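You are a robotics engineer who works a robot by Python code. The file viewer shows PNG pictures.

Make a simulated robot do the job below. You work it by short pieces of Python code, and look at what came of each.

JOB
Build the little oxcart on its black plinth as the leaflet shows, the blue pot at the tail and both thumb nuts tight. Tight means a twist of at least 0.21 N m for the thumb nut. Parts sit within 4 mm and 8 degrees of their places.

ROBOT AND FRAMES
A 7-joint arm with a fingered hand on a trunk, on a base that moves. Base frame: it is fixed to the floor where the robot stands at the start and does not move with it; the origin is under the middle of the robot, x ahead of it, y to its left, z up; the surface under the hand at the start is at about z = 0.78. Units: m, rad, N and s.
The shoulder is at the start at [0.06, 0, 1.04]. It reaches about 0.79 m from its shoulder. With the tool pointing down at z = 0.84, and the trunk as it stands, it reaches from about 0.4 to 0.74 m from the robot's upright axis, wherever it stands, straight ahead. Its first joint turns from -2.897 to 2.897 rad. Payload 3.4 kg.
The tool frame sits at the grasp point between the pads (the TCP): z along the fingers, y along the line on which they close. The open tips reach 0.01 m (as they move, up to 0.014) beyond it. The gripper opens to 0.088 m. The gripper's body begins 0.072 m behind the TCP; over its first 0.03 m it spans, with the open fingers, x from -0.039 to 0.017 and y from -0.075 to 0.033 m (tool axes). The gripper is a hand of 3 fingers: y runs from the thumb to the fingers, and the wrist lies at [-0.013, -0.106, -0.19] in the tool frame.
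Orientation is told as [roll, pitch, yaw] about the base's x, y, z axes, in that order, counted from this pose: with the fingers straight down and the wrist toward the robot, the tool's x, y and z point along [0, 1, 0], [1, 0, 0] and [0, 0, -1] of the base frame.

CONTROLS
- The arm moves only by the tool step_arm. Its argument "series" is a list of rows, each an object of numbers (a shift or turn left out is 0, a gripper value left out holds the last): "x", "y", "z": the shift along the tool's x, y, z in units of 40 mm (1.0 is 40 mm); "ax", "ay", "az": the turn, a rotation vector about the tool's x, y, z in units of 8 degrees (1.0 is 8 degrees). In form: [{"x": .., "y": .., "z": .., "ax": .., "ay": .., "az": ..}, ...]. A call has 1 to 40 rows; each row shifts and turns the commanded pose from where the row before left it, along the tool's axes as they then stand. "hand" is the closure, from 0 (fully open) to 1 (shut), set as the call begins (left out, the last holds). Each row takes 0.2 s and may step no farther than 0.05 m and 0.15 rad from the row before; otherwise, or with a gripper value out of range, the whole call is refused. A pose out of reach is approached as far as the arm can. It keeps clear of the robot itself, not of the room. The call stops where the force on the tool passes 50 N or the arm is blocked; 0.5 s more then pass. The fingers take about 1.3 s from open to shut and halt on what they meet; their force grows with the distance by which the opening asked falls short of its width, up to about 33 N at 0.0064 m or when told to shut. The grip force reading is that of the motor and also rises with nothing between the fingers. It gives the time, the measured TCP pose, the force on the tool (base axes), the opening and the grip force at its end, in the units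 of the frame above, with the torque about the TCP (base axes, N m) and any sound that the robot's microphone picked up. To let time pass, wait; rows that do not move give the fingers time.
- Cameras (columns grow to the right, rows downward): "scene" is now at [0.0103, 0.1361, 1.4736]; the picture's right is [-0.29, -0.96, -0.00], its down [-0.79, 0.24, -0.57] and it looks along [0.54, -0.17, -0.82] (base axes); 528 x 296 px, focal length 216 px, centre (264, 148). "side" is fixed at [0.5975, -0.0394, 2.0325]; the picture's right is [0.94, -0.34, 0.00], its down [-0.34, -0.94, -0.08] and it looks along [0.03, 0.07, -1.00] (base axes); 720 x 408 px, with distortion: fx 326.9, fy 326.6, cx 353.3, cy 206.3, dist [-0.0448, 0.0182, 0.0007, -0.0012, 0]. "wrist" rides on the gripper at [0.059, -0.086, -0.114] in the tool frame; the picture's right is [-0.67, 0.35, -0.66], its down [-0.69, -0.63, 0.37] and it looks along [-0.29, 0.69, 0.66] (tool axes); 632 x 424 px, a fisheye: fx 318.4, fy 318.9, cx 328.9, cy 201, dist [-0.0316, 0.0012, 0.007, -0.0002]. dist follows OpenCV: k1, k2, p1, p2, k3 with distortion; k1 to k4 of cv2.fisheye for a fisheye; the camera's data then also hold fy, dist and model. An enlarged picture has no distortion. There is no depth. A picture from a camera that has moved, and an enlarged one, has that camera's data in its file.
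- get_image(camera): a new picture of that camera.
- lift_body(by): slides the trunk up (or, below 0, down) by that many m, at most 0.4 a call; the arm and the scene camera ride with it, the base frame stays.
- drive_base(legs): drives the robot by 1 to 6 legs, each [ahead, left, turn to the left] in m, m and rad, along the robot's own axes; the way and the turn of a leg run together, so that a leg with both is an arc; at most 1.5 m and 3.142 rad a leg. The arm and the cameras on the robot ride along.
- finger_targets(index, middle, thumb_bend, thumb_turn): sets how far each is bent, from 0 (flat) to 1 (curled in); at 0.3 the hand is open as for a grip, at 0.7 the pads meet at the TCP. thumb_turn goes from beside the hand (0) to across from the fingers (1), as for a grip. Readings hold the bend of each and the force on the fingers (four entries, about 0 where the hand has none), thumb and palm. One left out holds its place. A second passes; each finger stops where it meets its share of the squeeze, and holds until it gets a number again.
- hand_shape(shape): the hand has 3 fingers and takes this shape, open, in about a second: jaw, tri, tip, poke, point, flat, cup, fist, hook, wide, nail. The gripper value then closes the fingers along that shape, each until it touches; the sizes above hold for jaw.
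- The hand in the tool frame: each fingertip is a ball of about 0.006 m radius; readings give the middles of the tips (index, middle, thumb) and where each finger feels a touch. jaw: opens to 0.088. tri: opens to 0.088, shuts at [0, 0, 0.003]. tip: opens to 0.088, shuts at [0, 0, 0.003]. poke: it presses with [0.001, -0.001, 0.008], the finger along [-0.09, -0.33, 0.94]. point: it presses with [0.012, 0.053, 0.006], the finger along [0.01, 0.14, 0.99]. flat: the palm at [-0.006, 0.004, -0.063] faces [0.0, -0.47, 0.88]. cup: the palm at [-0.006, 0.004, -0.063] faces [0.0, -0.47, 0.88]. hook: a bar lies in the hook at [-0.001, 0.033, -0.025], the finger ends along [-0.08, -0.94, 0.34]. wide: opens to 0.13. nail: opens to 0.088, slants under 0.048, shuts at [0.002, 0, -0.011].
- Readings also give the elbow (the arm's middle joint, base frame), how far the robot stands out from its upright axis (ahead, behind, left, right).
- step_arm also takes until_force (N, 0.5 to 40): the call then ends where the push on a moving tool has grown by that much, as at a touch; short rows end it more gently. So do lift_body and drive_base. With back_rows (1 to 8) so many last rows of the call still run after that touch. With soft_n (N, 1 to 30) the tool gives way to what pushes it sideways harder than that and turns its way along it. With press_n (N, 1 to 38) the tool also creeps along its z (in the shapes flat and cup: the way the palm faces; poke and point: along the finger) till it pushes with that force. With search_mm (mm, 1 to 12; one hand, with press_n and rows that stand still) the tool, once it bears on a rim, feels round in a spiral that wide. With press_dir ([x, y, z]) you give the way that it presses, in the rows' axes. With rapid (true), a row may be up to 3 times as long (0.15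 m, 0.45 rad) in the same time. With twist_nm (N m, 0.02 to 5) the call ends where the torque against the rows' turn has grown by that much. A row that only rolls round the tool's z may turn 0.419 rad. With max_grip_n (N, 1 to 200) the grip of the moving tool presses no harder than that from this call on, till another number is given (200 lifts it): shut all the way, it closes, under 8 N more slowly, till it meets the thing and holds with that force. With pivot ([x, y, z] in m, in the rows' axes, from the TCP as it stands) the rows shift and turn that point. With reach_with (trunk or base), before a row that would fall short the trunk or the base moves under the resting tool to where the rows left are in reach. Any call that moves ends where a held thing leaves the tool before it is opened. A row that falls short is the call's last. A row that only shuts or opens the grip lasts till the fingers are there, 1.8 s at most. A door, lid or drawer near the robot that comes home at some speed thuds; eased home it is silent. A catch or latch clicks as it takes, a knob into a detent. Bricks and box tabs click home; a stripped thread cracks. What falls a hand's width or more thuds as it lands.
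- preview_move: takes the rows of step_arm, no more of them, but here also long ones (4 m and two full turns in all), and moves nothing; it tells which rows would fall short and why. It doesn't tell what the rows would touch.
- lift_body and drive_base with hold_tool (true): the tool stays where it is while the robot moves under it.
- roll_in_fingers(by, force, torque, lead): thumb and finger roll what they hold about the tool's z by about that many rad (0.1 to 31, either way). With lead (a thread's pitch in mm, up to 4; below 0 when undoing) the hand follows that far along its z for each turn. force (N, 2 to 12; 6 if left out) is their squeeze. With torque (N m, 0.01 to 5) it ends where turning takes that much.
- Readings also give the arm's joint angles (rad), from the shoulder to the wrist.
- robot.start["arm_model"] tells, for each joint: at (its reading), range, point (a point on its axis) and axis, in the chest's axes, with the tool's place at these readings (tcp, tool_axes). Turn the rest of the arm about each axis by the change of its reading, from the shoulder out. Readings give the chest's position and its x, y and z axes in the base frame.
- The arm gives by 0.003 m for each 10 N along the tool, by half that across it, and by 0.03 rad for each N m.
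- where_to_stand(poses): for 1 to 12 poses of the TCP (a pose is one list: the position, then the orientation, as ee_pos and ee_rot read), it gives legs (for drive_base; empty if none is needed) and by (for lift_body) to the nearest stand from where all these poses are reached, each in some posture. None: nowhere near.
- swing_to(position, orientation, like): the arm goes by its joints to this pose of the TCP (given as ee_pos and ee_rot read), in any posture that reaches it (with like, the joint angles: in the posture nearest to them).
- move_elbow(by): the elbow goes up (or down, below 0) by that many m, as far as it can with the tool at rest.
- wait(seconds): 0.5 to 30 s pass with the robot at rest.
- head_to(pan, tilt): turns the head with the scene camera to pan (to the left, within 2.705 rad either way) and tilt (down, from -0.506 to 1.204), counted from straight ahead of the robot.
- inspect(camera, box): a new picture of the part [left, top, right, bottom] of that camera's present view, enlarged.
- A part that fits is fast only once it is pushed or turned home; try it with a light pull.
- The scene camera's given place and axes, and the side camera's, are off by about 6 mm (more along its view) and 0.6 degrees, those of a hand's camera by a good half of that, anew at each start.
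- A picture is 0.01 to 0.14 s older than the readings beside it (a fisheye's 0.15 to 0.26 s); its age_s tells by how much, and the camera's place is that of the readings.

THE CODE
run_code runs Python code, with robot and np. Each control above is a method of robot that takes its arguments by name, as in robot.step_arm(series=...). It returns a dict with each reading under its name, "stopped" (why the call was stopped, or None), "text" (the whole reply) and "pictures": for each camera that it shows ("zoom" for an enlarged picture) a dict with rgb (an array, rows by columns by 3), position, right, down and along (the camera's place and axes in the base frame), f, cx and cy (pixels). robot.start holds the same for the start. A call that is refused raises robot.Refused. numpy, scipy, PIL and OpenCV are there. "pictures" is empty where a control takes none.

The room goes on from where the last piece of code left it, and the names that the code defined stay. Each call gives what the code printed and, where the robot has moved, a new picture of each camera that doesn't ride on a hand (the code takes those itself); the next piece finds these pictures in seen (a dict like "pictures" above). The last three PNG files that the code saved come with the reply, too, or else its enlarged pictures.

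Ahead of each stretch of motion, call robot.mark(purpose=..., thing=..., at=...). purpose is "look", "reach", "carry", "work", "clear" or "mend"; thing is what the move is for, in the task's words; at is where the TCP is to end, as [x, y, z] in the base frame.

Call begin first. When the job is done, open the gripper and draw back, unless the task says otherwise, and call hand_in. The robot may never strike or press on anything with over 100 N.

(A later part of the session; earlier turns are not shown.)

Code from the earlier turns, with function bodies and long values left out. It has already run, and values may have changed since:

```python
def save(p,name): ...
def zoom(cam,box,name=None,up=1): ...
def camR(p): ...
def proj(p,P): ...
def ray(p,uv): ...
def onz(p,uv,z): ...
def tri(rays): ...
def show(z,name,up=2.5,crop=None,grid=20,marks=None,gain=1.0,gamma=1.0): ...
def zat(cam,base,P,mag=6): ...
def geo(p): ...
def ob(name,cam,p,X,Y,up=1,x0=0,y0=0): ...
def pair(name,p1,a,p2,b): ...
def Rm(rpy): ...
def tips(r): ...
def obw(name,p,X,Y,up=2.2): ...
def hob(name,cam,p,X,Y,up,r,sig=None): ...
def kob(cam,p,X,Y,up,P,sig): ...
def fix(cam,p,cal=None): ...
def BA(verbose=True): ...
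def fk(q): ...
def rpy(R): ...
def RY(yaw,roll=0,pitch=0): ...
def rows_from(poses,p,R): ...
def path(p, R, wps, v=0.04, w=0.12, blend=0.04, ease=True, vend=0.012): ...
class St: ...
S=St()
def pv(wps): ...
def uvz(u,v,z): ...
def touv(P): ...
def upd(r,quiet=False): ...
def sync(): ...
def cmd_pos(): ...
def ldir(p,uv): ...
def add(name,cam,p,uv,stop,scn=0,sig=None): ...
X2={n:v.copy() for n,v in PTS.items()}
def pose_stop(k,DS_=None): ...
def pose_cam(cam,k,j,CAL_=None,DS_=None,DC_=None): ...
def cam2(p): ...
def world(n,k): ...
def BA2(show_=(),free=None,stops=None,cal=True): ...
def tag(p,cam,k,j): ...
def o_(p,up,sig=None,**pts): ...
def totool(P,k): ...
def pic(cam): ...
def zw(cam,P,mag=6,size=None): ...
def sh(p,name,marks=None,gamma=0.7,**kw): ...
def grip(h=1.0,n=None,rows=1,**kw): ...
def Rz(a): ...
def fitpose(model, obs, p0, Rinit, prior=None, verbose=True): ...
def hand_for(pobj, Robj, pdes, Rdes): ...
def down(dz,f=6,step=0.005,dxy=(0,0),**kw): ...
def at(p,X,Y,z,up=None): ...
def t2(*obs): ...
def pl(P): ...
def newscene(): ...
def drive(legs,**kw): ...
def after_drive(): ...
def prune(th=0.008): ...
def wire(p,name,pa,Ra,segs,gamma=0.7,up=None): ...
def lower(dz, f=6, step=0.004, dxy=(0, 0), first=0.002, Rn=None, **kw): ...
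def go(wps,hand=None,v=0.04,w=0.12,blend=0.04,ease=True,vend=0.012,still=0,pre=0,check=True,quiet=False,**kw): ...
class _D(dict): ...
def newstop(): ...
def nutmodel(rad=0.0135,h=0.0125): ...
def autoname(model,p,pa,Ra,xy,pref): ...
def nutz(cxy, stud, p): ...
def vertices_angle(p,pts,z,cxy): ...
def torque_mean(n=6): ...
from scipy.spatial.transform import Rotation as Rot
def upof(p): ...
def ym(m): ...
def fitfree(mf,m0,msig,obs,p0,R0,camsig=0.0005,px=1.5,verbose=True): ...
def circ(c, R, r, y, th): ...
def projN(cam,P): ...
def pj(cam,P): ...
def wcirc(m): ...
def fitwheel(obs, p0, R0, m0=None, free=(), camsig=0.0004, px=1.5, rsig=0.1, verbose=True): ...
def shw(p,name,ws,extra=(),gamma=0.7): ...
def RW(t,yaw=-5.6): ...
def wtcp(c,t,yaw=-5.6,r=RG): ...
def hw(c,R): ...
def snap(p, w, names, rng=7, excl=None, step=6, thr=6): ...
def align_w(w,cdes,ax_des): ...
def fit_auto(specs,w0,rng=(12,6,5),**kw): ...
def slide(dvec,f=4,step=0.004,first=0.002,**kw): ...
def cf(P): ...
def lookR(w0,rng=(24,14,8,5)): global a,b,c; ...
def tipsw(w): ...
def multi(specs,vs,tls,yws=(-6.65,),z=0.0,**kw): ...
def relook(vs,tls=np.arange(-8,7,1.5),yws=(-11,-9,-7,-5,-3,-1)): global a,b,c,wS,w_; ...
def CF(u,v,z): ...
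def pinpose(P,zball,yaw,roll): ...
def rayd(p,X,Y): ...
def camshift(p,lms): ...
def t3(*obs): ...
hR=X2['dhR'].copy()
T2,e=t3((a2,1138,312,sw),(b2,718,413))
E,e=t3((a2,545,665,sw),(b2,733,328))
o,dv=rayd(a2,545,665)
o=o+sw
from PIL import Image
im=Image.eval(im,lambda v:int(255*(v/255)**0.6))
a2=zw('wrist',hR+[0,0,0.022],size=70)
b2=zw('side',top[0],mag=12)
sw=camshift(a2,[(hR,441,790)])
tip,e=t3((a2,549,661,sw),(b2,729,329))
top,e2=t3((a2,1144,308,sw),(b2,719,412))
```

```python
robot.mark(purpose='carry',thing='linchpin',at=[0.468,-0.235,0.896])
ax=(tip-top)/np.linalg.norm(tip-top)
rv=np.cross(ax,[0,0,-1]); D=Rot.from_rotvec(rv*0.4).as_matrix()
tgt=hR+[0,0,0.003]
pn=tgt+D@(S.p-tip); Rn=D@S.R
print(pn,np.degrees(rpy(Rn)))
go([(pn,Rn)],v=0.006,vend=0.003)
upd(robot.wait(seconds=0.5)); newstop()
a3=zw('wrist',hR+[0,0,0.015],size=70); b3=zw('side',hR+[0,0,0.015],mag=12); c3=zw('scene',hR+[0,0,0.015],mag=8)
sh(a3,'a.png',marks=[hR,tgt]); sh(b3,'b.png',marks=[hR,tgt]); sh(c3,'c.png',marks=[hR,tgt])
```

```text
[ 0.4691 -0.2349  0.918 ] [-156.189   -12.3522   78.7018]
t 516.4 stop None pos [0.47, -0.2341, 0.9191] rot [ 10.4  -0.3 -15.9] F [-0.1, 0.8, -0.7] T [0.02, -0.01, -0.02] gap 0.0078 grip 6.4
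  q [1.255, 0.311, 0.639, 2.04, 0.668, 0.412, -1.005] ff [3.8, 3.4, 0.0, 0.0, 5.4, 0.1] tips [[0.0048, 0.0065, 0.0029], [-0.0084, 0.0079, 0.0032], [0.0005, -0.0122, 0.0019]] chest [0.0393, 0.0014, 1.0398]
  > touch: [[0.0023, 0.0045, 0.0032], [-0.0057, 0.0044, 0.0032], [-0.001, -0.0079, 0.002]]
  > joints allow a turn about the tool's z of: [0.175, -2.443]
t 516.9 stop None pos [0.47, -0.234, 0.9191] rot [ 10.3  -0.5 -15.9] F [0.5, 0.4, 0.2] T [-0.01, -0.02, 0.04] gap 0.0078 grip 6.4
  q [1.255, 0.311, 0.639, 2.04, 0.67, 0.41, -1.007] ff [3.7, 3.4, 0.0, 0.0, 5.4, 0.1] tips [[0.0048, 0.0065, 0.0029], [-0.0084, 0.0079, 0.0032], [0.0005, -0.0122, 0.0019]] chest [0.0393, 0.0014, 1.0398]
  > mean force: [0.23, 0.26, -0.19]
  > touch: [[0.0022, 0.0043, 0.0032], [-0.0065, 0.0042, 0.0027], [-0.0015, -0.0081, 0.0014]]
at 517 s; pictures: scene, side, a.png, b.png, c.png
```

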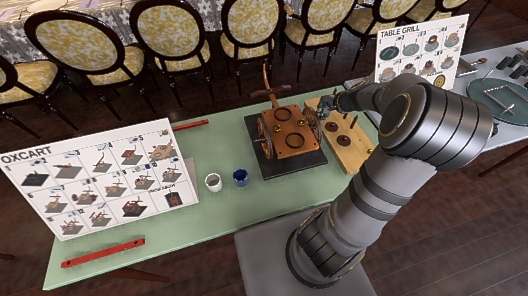

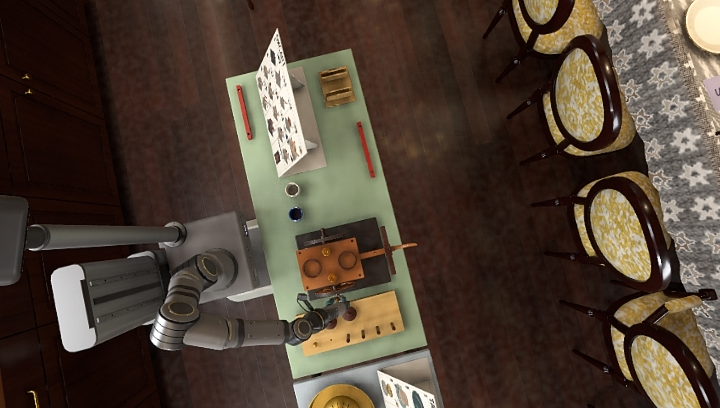

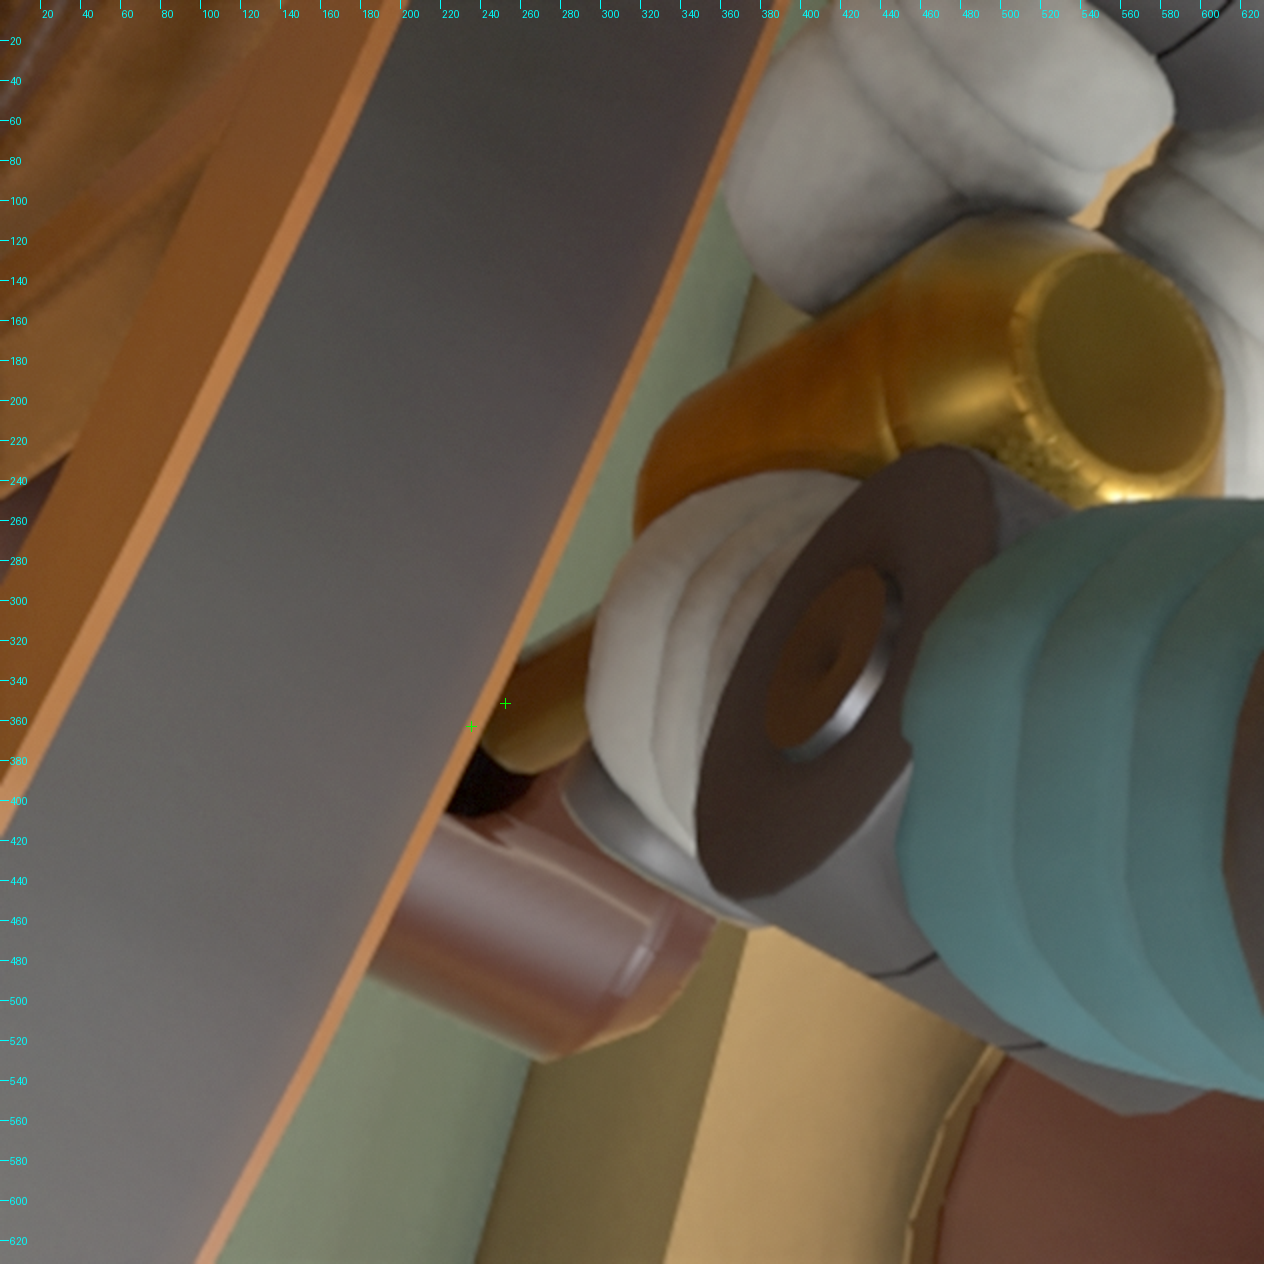

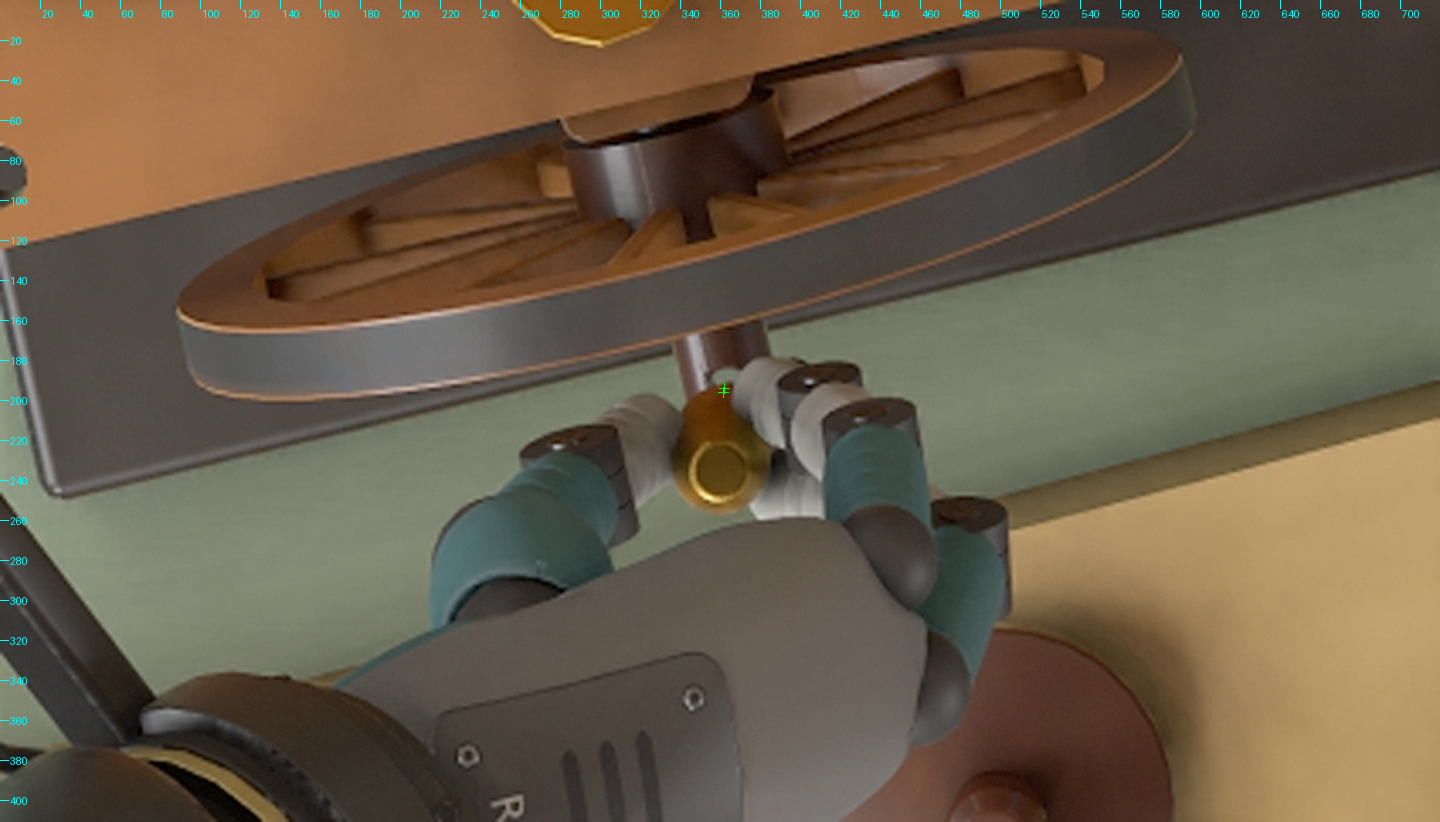

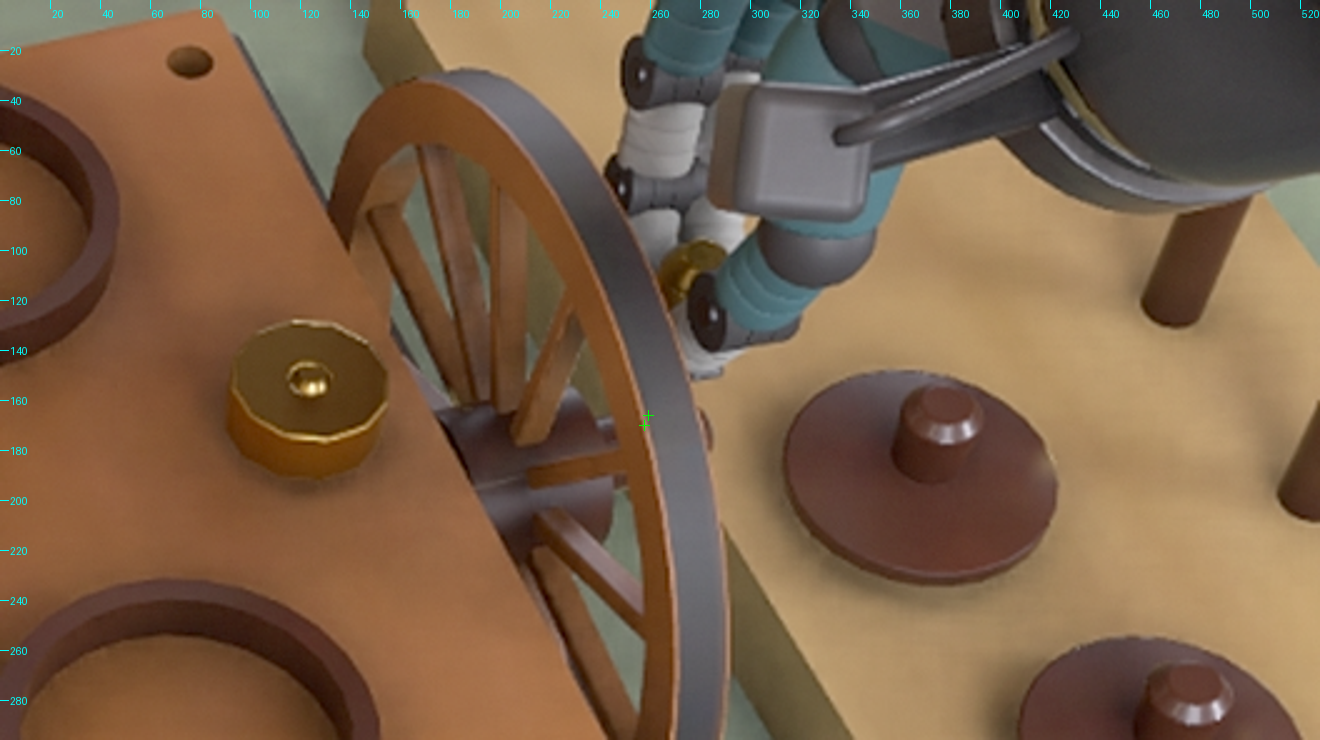

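```python
b4=zw('side',hR+[0,0,0.012],mag=40)
sh(b4,'b.png',marks=[hR,tgt],gamma=0.55)
print(b4['rgb'].shape,b4['f'])
```

```text
(411, 720, 3) 4921.0
at 517 s; pictures: b.png
```

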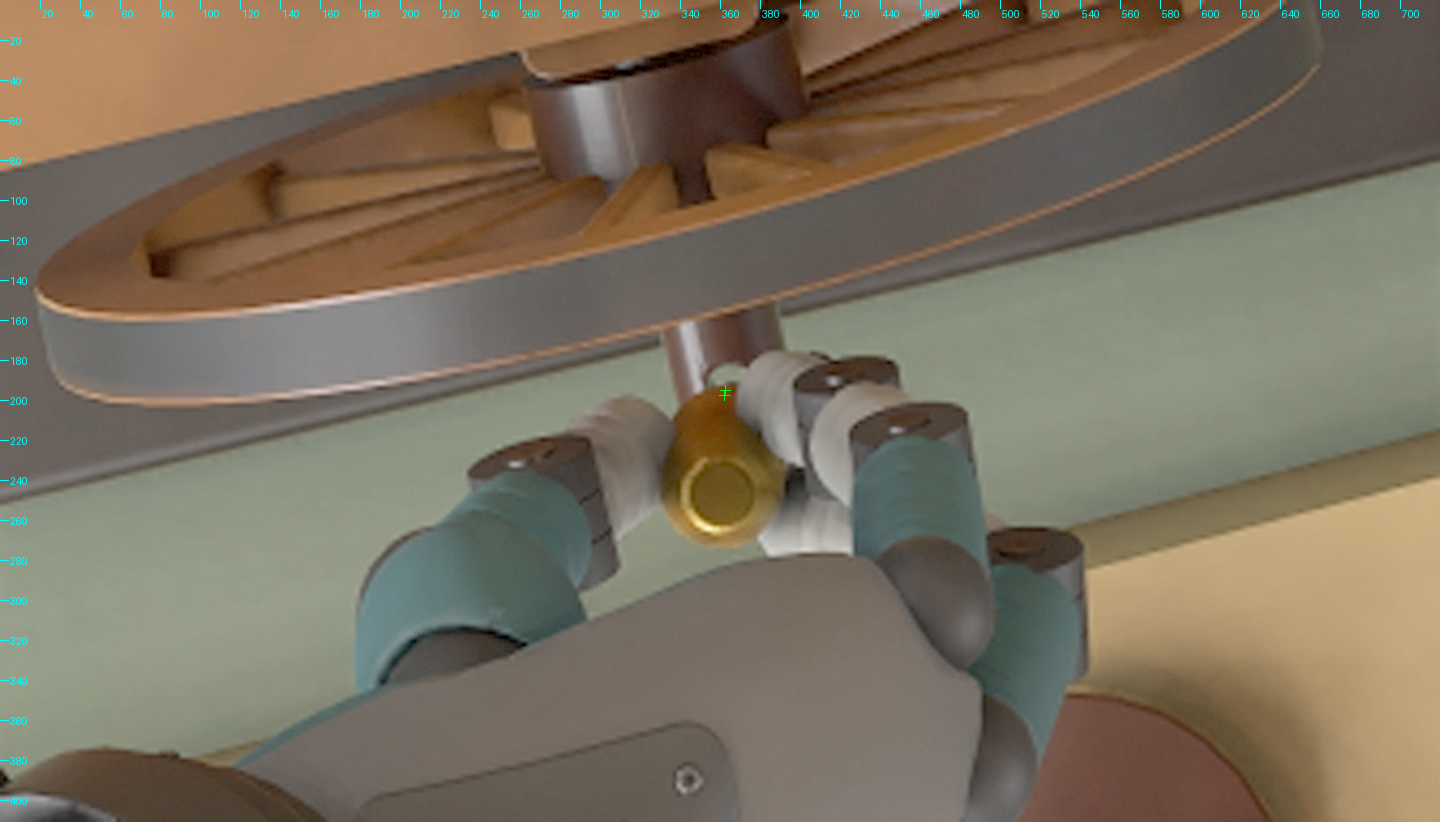

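```python
robot.mark(purpose='carry',thing='linchpin',at=[0.468,-0.235,0.894])
p0=S.p.copy(); R0=S.R.copy(); tip0=hR+[0,0,0.003]
ps=[]
for dz in [0.002,0.004,0.006,0.009,0.012,0.015,0.018,0.021,0.0235,0.026]:
    fr=np.clip((dz-0.004)/0.012,0,1)*0.5
    D=Rot.from_rotvec(rv*fr).as_matrix()
    ps.append((tip0+[0.0001,0.0003,-dz]+D@(p0-tip0),D@R0))
r=upd(robot.step_arm(series=rows_from(ps,S.p,S.R),until_force=2.5))
after_drive()
upd(robot.wait(seconds=0.5)); newstop()
a3=zw('wrist',hR+[0,0,0.015],size=80); b3=zw('side',hR+[0,0,0.015],mag=15)
sh(a3,'a.png',marks=[hR]); sh(b3,'b.png',marks=[hR])
```

```text
t 519.6 stop stopped in row 10: the force on the tool changed by as much as was asked; the commanded pose now lies on the row's line, as far along as the tool got pos [0.4704, -0.2338, 0.8946] rot [  8.2  -0.7 -16. ] F [0.1, 0.3, 0.0] T [0.06, 0.02, 0.02] gap 0.0059 grip 7.3
  q [1.255, 0.36, 0.661, 2.079, 0.684, 0.3, -1.068] ff [2.9, 3.5, 0.0, 0.0, 4.9, 0.1] tips [[0.0052, 0.0053, 0.0028], [-0.0087, 0.0072, 0.0034], [0.0009, -0.0097, 0.0016]] chest [0.0393, 0.0014, 1.0397]
  > touch: [[0.0025, 0.0039, 0.0013], [-0.0058, 0.0052, 0.005], [-0.0001, -0.007, 0.0018]]
  > joints allow a turn about the tool's z of: [0.349, -2.967]
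  > stopped in row 10: the force on the tool changed by as much as was asked; the commanded pose now lies on the row's line, as far along as the tool got
cmd [ 0.4698 -0.2333  0.8947] [-2.1292  0.2559 -0.0102]
t 520.1 stop None pos [0.4704, -0.2338, 0.8947] rot [  8.2  -0.7 -16. ] F [0.4, 0.4, -0.3] T [0.0, -0.02, 0.04] gap 0.0059 grip 7.9
  q [1.255, 0.361, 0.663, 2.079, 0.684, 0.3, -1.068] ff [3.1, 3.8, 0.0, 0.0, 5.4, 0.0] tips [[0.0052, 0.0053, 0.0028], [-0.0087, 0.0072, 0.0034], [0.0009, -0.0097, 0.0016]] chest [0.0393, 0.0014, 1.0398]
  > mean force: [-0.04, 0.32, -0.47]
  > touch: [[0.0025, 0.0023, 0.0018], [-0.0059, 0.0052, 0.0046], [-0.0002, -0.0072, 0.0025]]
at 520 s; pictures: scene, side, a.png, b.png
```

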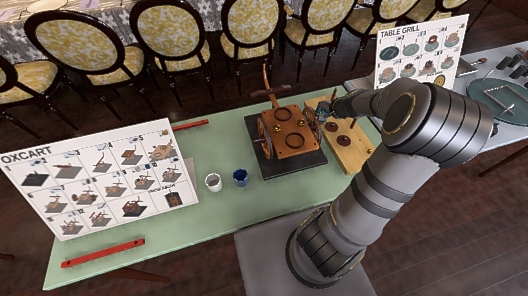

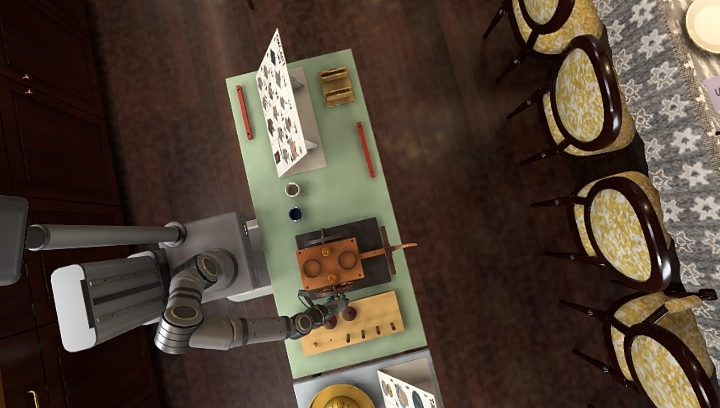

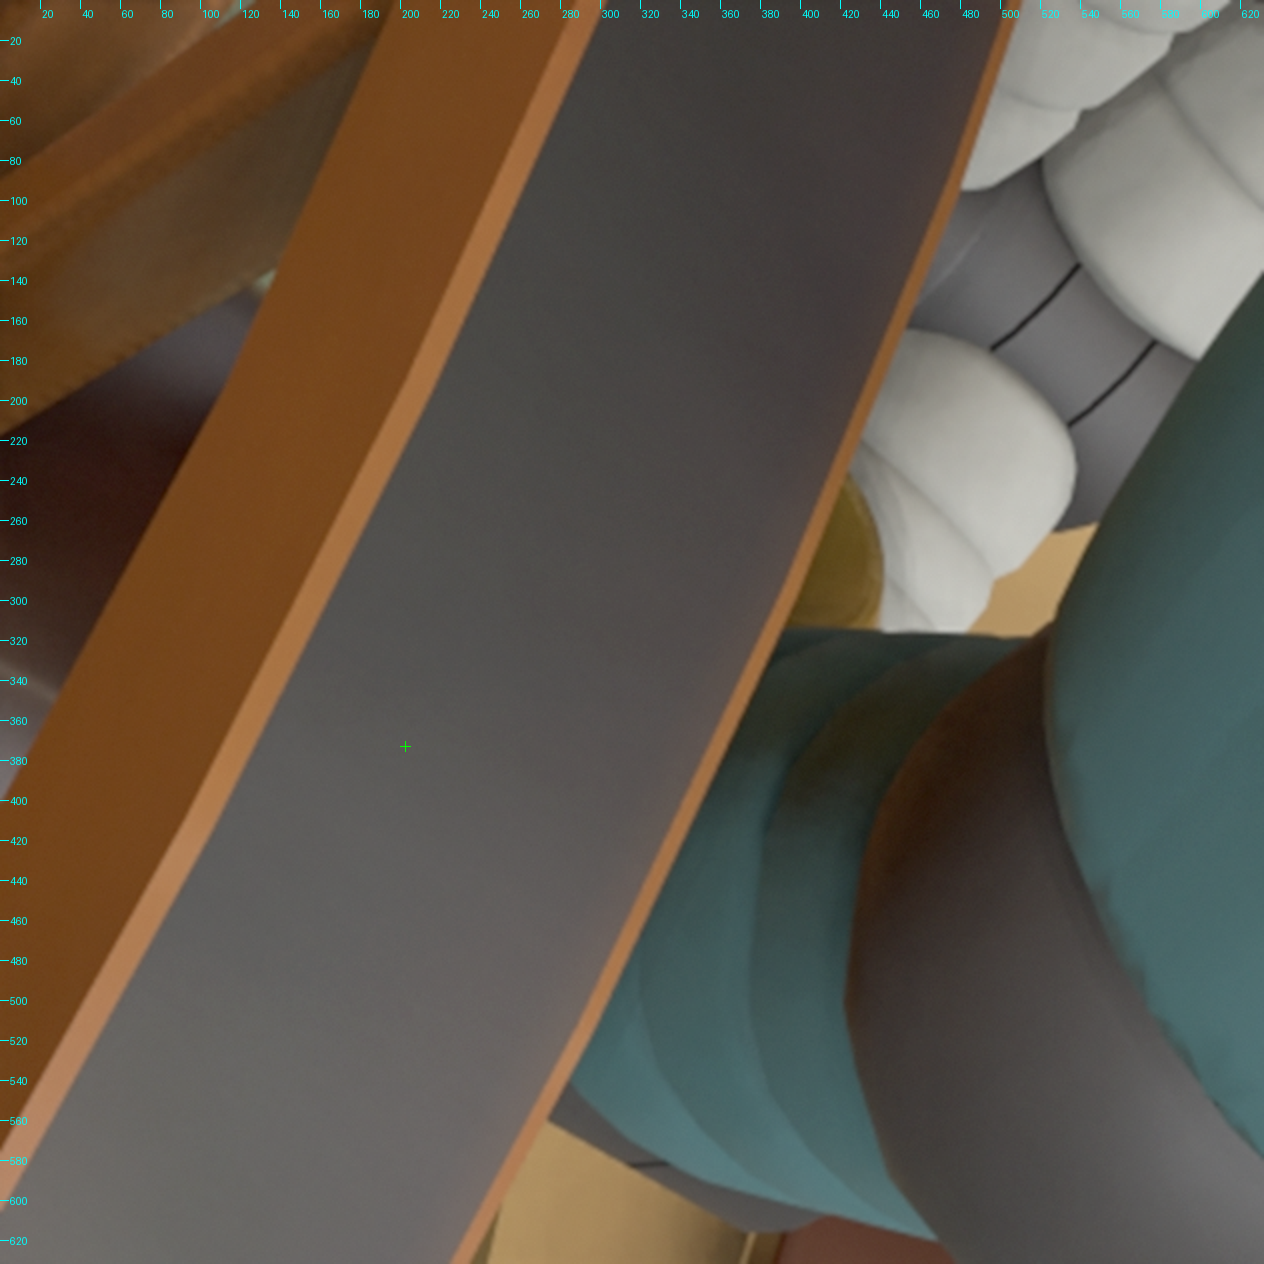

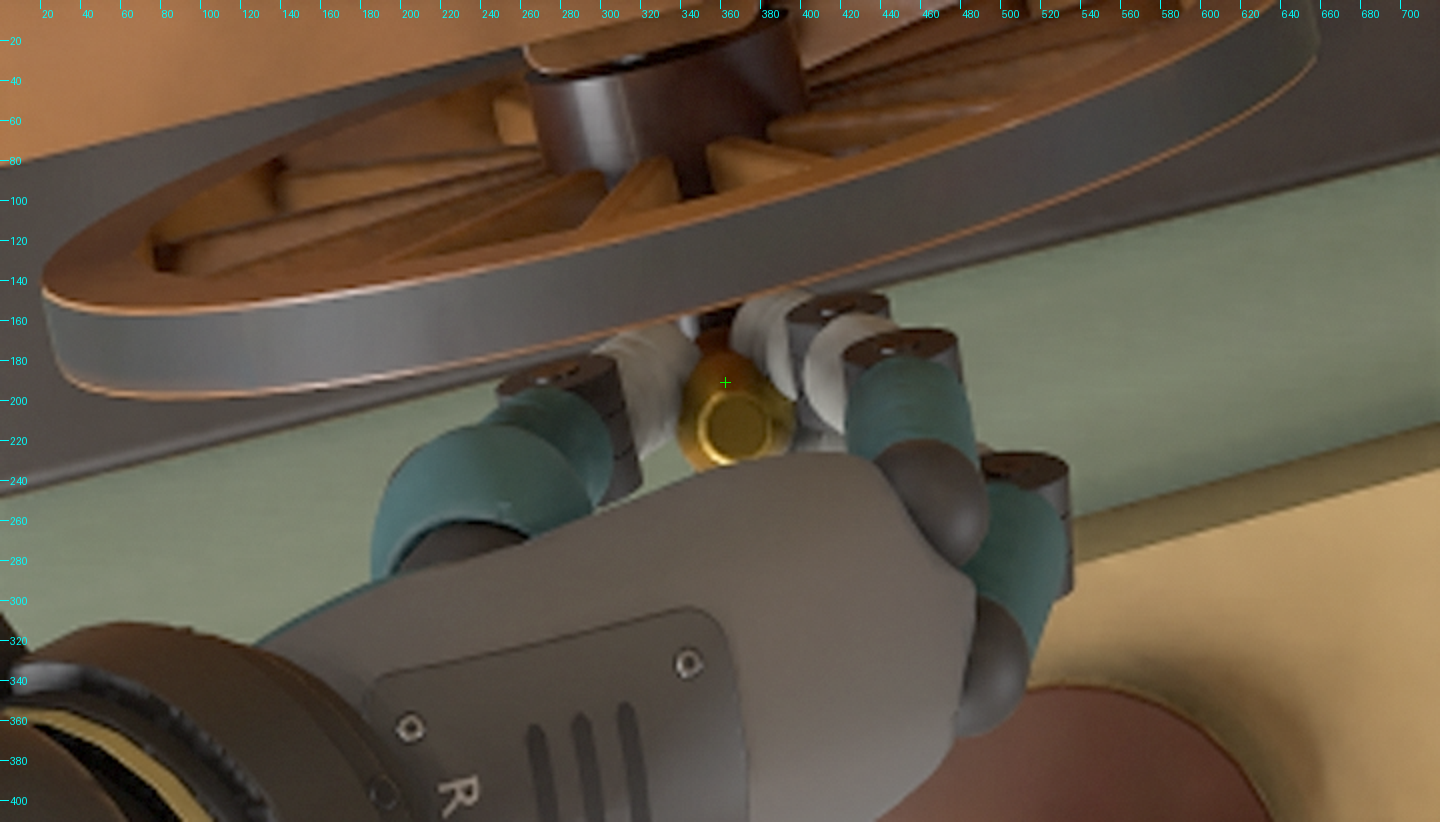

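```python
print(t3((a3,795,565,sw),(b3,735,425)))
a4=zw('wrist',hR+[0,0,0.015],size=160); c3=zw('scene',hR+[0,0,0.015],mag=11)
sh(a4,'a.png',marks=[hR,hR+[0,0,0.02]]); sh(c3,'c.png',marks=[hR,hR+[0,0,0.02]],gamma=0.55)
print(pj(cam2(b3),np.array([hR,hR+[0,0,0.02]]))*upof(b3), pj(cam2(a3),np.array([hR,hR+[0,0,0.02]])-sw)*upof(a3))
```

```text
(array([ 0.4693, -0.2367,  0.9018]), array([0.32, 0.32]))
[[725.8395 382.5587]
 [717.2366 418.2122]] [[431.3849 760.8981]
 [747.9157 573.0271]]
at 520 s; pictures: a.png, c.png
```

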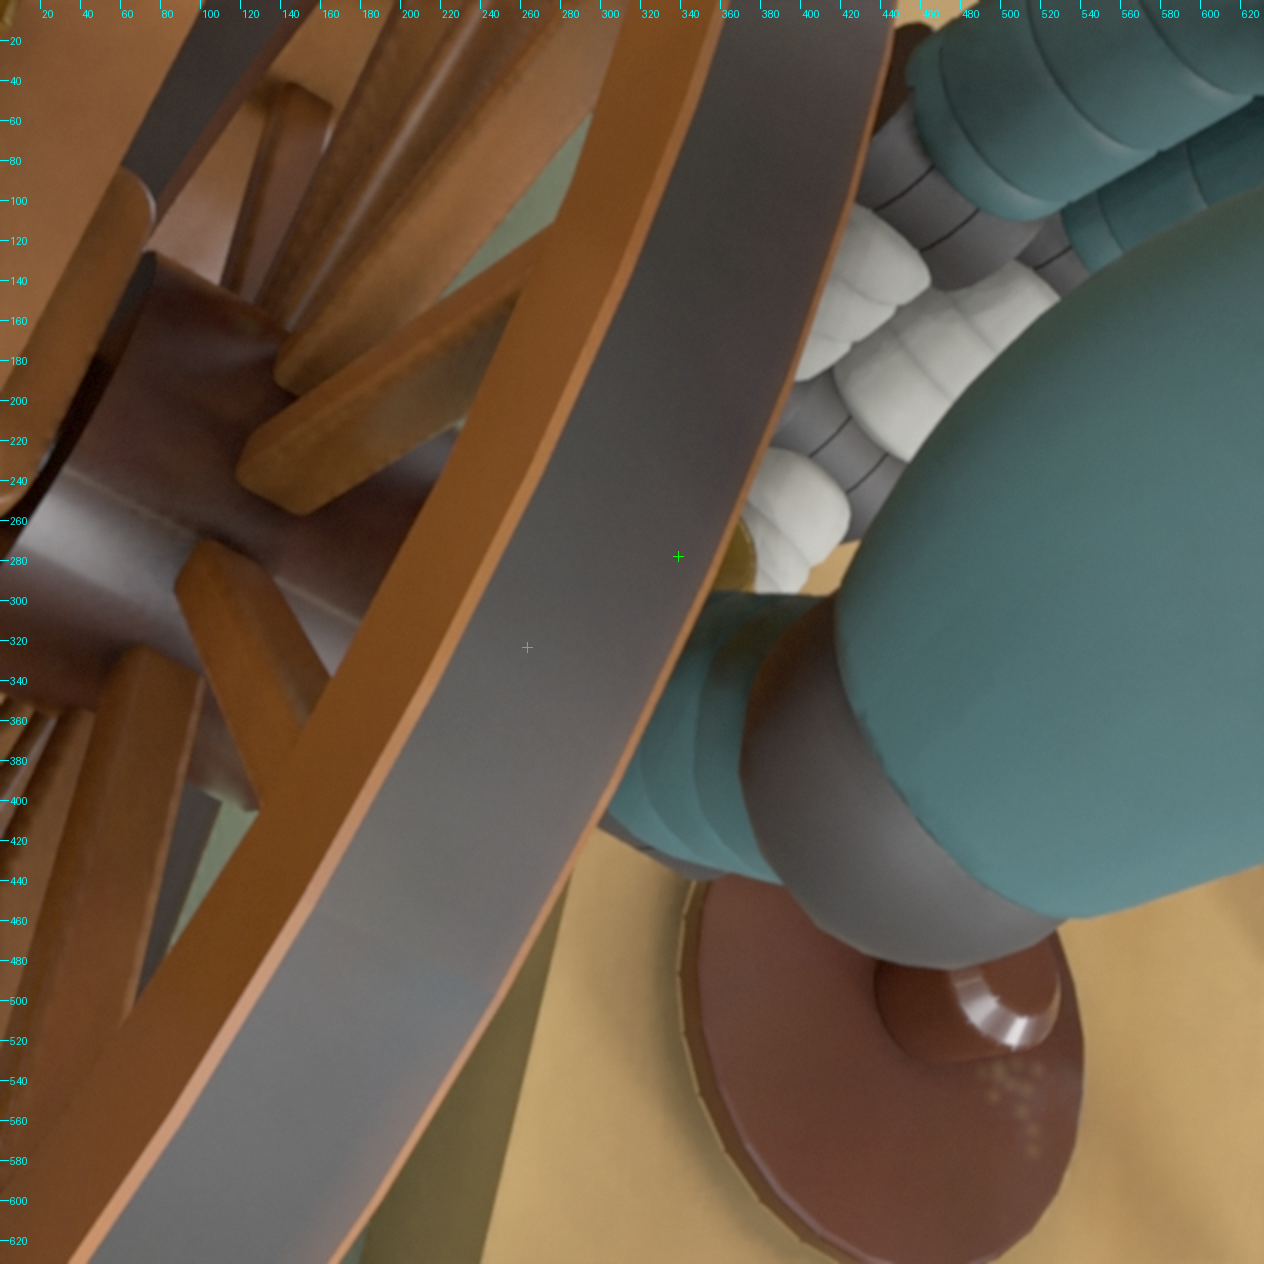

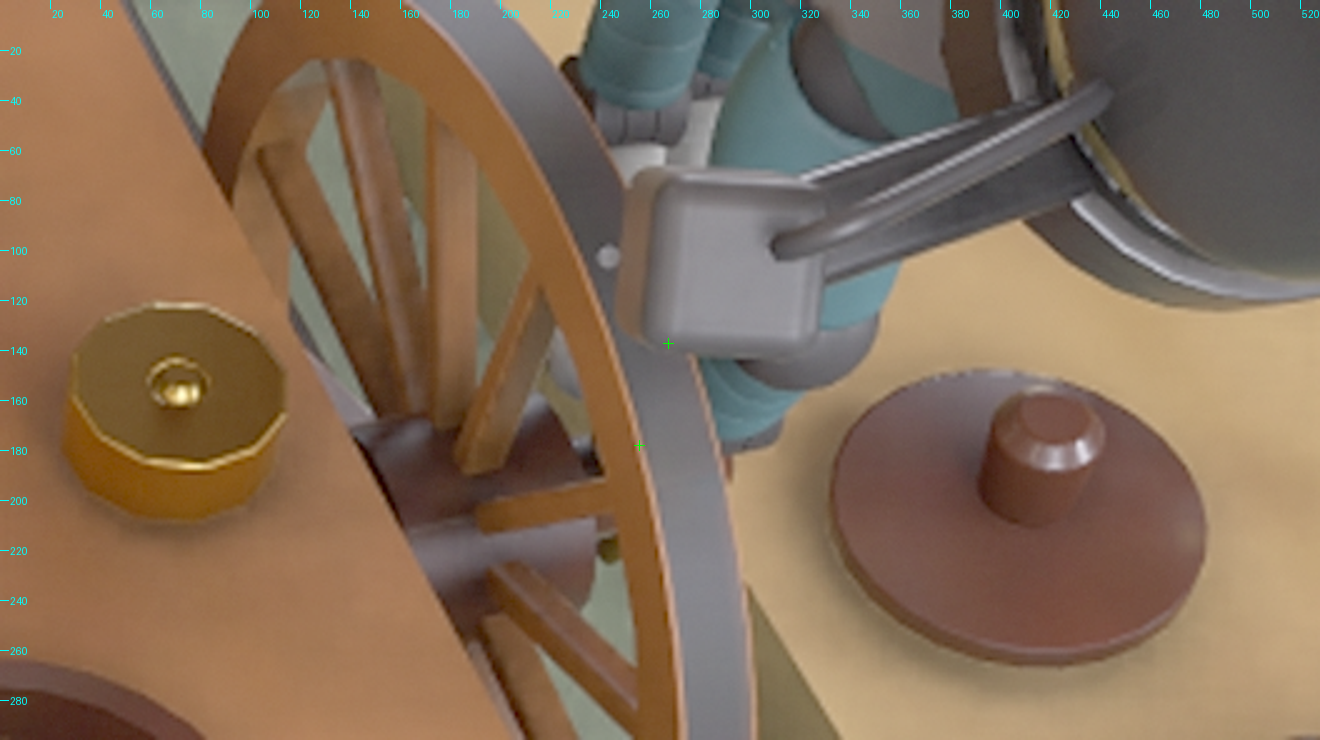

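```python
robot.mark(purpose='clear',thing='linchpin',at=[0.468,-0.24,0.935])
grip(0.70,rows=1)
PN=X2['pinN']; print(PN)
ph,Rh=pinpose(PN,0.847,-8,-15)
robot.mark(purpose='reach',thing='linchpin',at=list(ph))
go([(S.p+[0,-0.004,0.04],None),(np.array([0.40,-0.32,0.915]),RY(-12,-4)),(ph,Rh)],v=0.035,blend=0.02)
upd(robot.wait(seconds=0.5)); newstop()
a1=zw('wrist',PN,size=110); b1=zw('side',hR,mag=15); c1=zw('scene',hR,mag=11)
sh(a1,'a.png',marks=[PN]); sh(b1,'b.png',marks=[hR,hR+[0,0,0.02]]); sh(c1,'c.png',marks=[hR,hR+[0,0,0.02]])
```

```text
t 521.6 stop None pos [0.4703, -0.2338, 0.8948] rot [  8.2  -0.7 -16. ] F [0.7, -0.1, 0.3] T [0.0, 0.01, -0.05] gap 0.0273 grip 0.0
  q [1.255, 0.36, 0.661, 2.079, 0.684, 0.3, -1.068] ff [0.1, 0.0, 0.0, 0.0, 0.1, 0.0] tips [[0.0048, 0.018, 0.0026], [-0.0095, 0.0187, 0.0022], [0.0003, -0.0205, 0.003]] chest [0.0393, 0.0014, 1.0398]
  > mean force: [0.12, 0.11, -0.1]
  > joints allow a turn about the tool's z of: [0.349, -2.967]
[ 0.3243 -0.3827  0.8279]
t 524.1 stop None pos [0.324, -0.3797, 0.8482] rot [-15.1  -0.2  -7.8] F [-0.2, 0.3, 0.1] T [0.0, -0.03, 0.01] gap 0.0273 grip 0.0
  q [1.808, 0.546, 0.775, 2.098, 0.719, 0.183, -1.934] ff [0.0, 0.0, 0.1, 0.0, 0.0, 0.1] tips [[0.0048, 0.018, 0.0026], [-0.0095, 0.0187, 0.0022], [0.0003, -0.0205, 0.003]] chest [0.0388, 0.0012, 1.0398]
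  > joints allow a turn about the tool's z of: [6.283, -2.967]
t 524.6 stop None pos [0.3241, -0.3795, 0.8481] rot [-15.1  -0.2  -7.8] F [-0.5, 0.6, 0.9] T [0.02, 0.0, -0.01] gap 0.0273 grip 0.0
  q [1.808, 0.546, 0.777, 2.098, 0.719, 0.182, -1.934] ff [0.0, 0.1, 0.0, 0.1, 0.0, 0.1] tips [[0.0048, 0.018, 0.0026], [-0.0095, 0.0187, 0.0022], [0.0003, -0.0205, 0.003]] chest [0.0389, 0.0012, 1.0398]
  > mean force: [0.11, -0.12, 0.4]
at 525 s; pictures: scene, side, a.png, b.png, c.png
```

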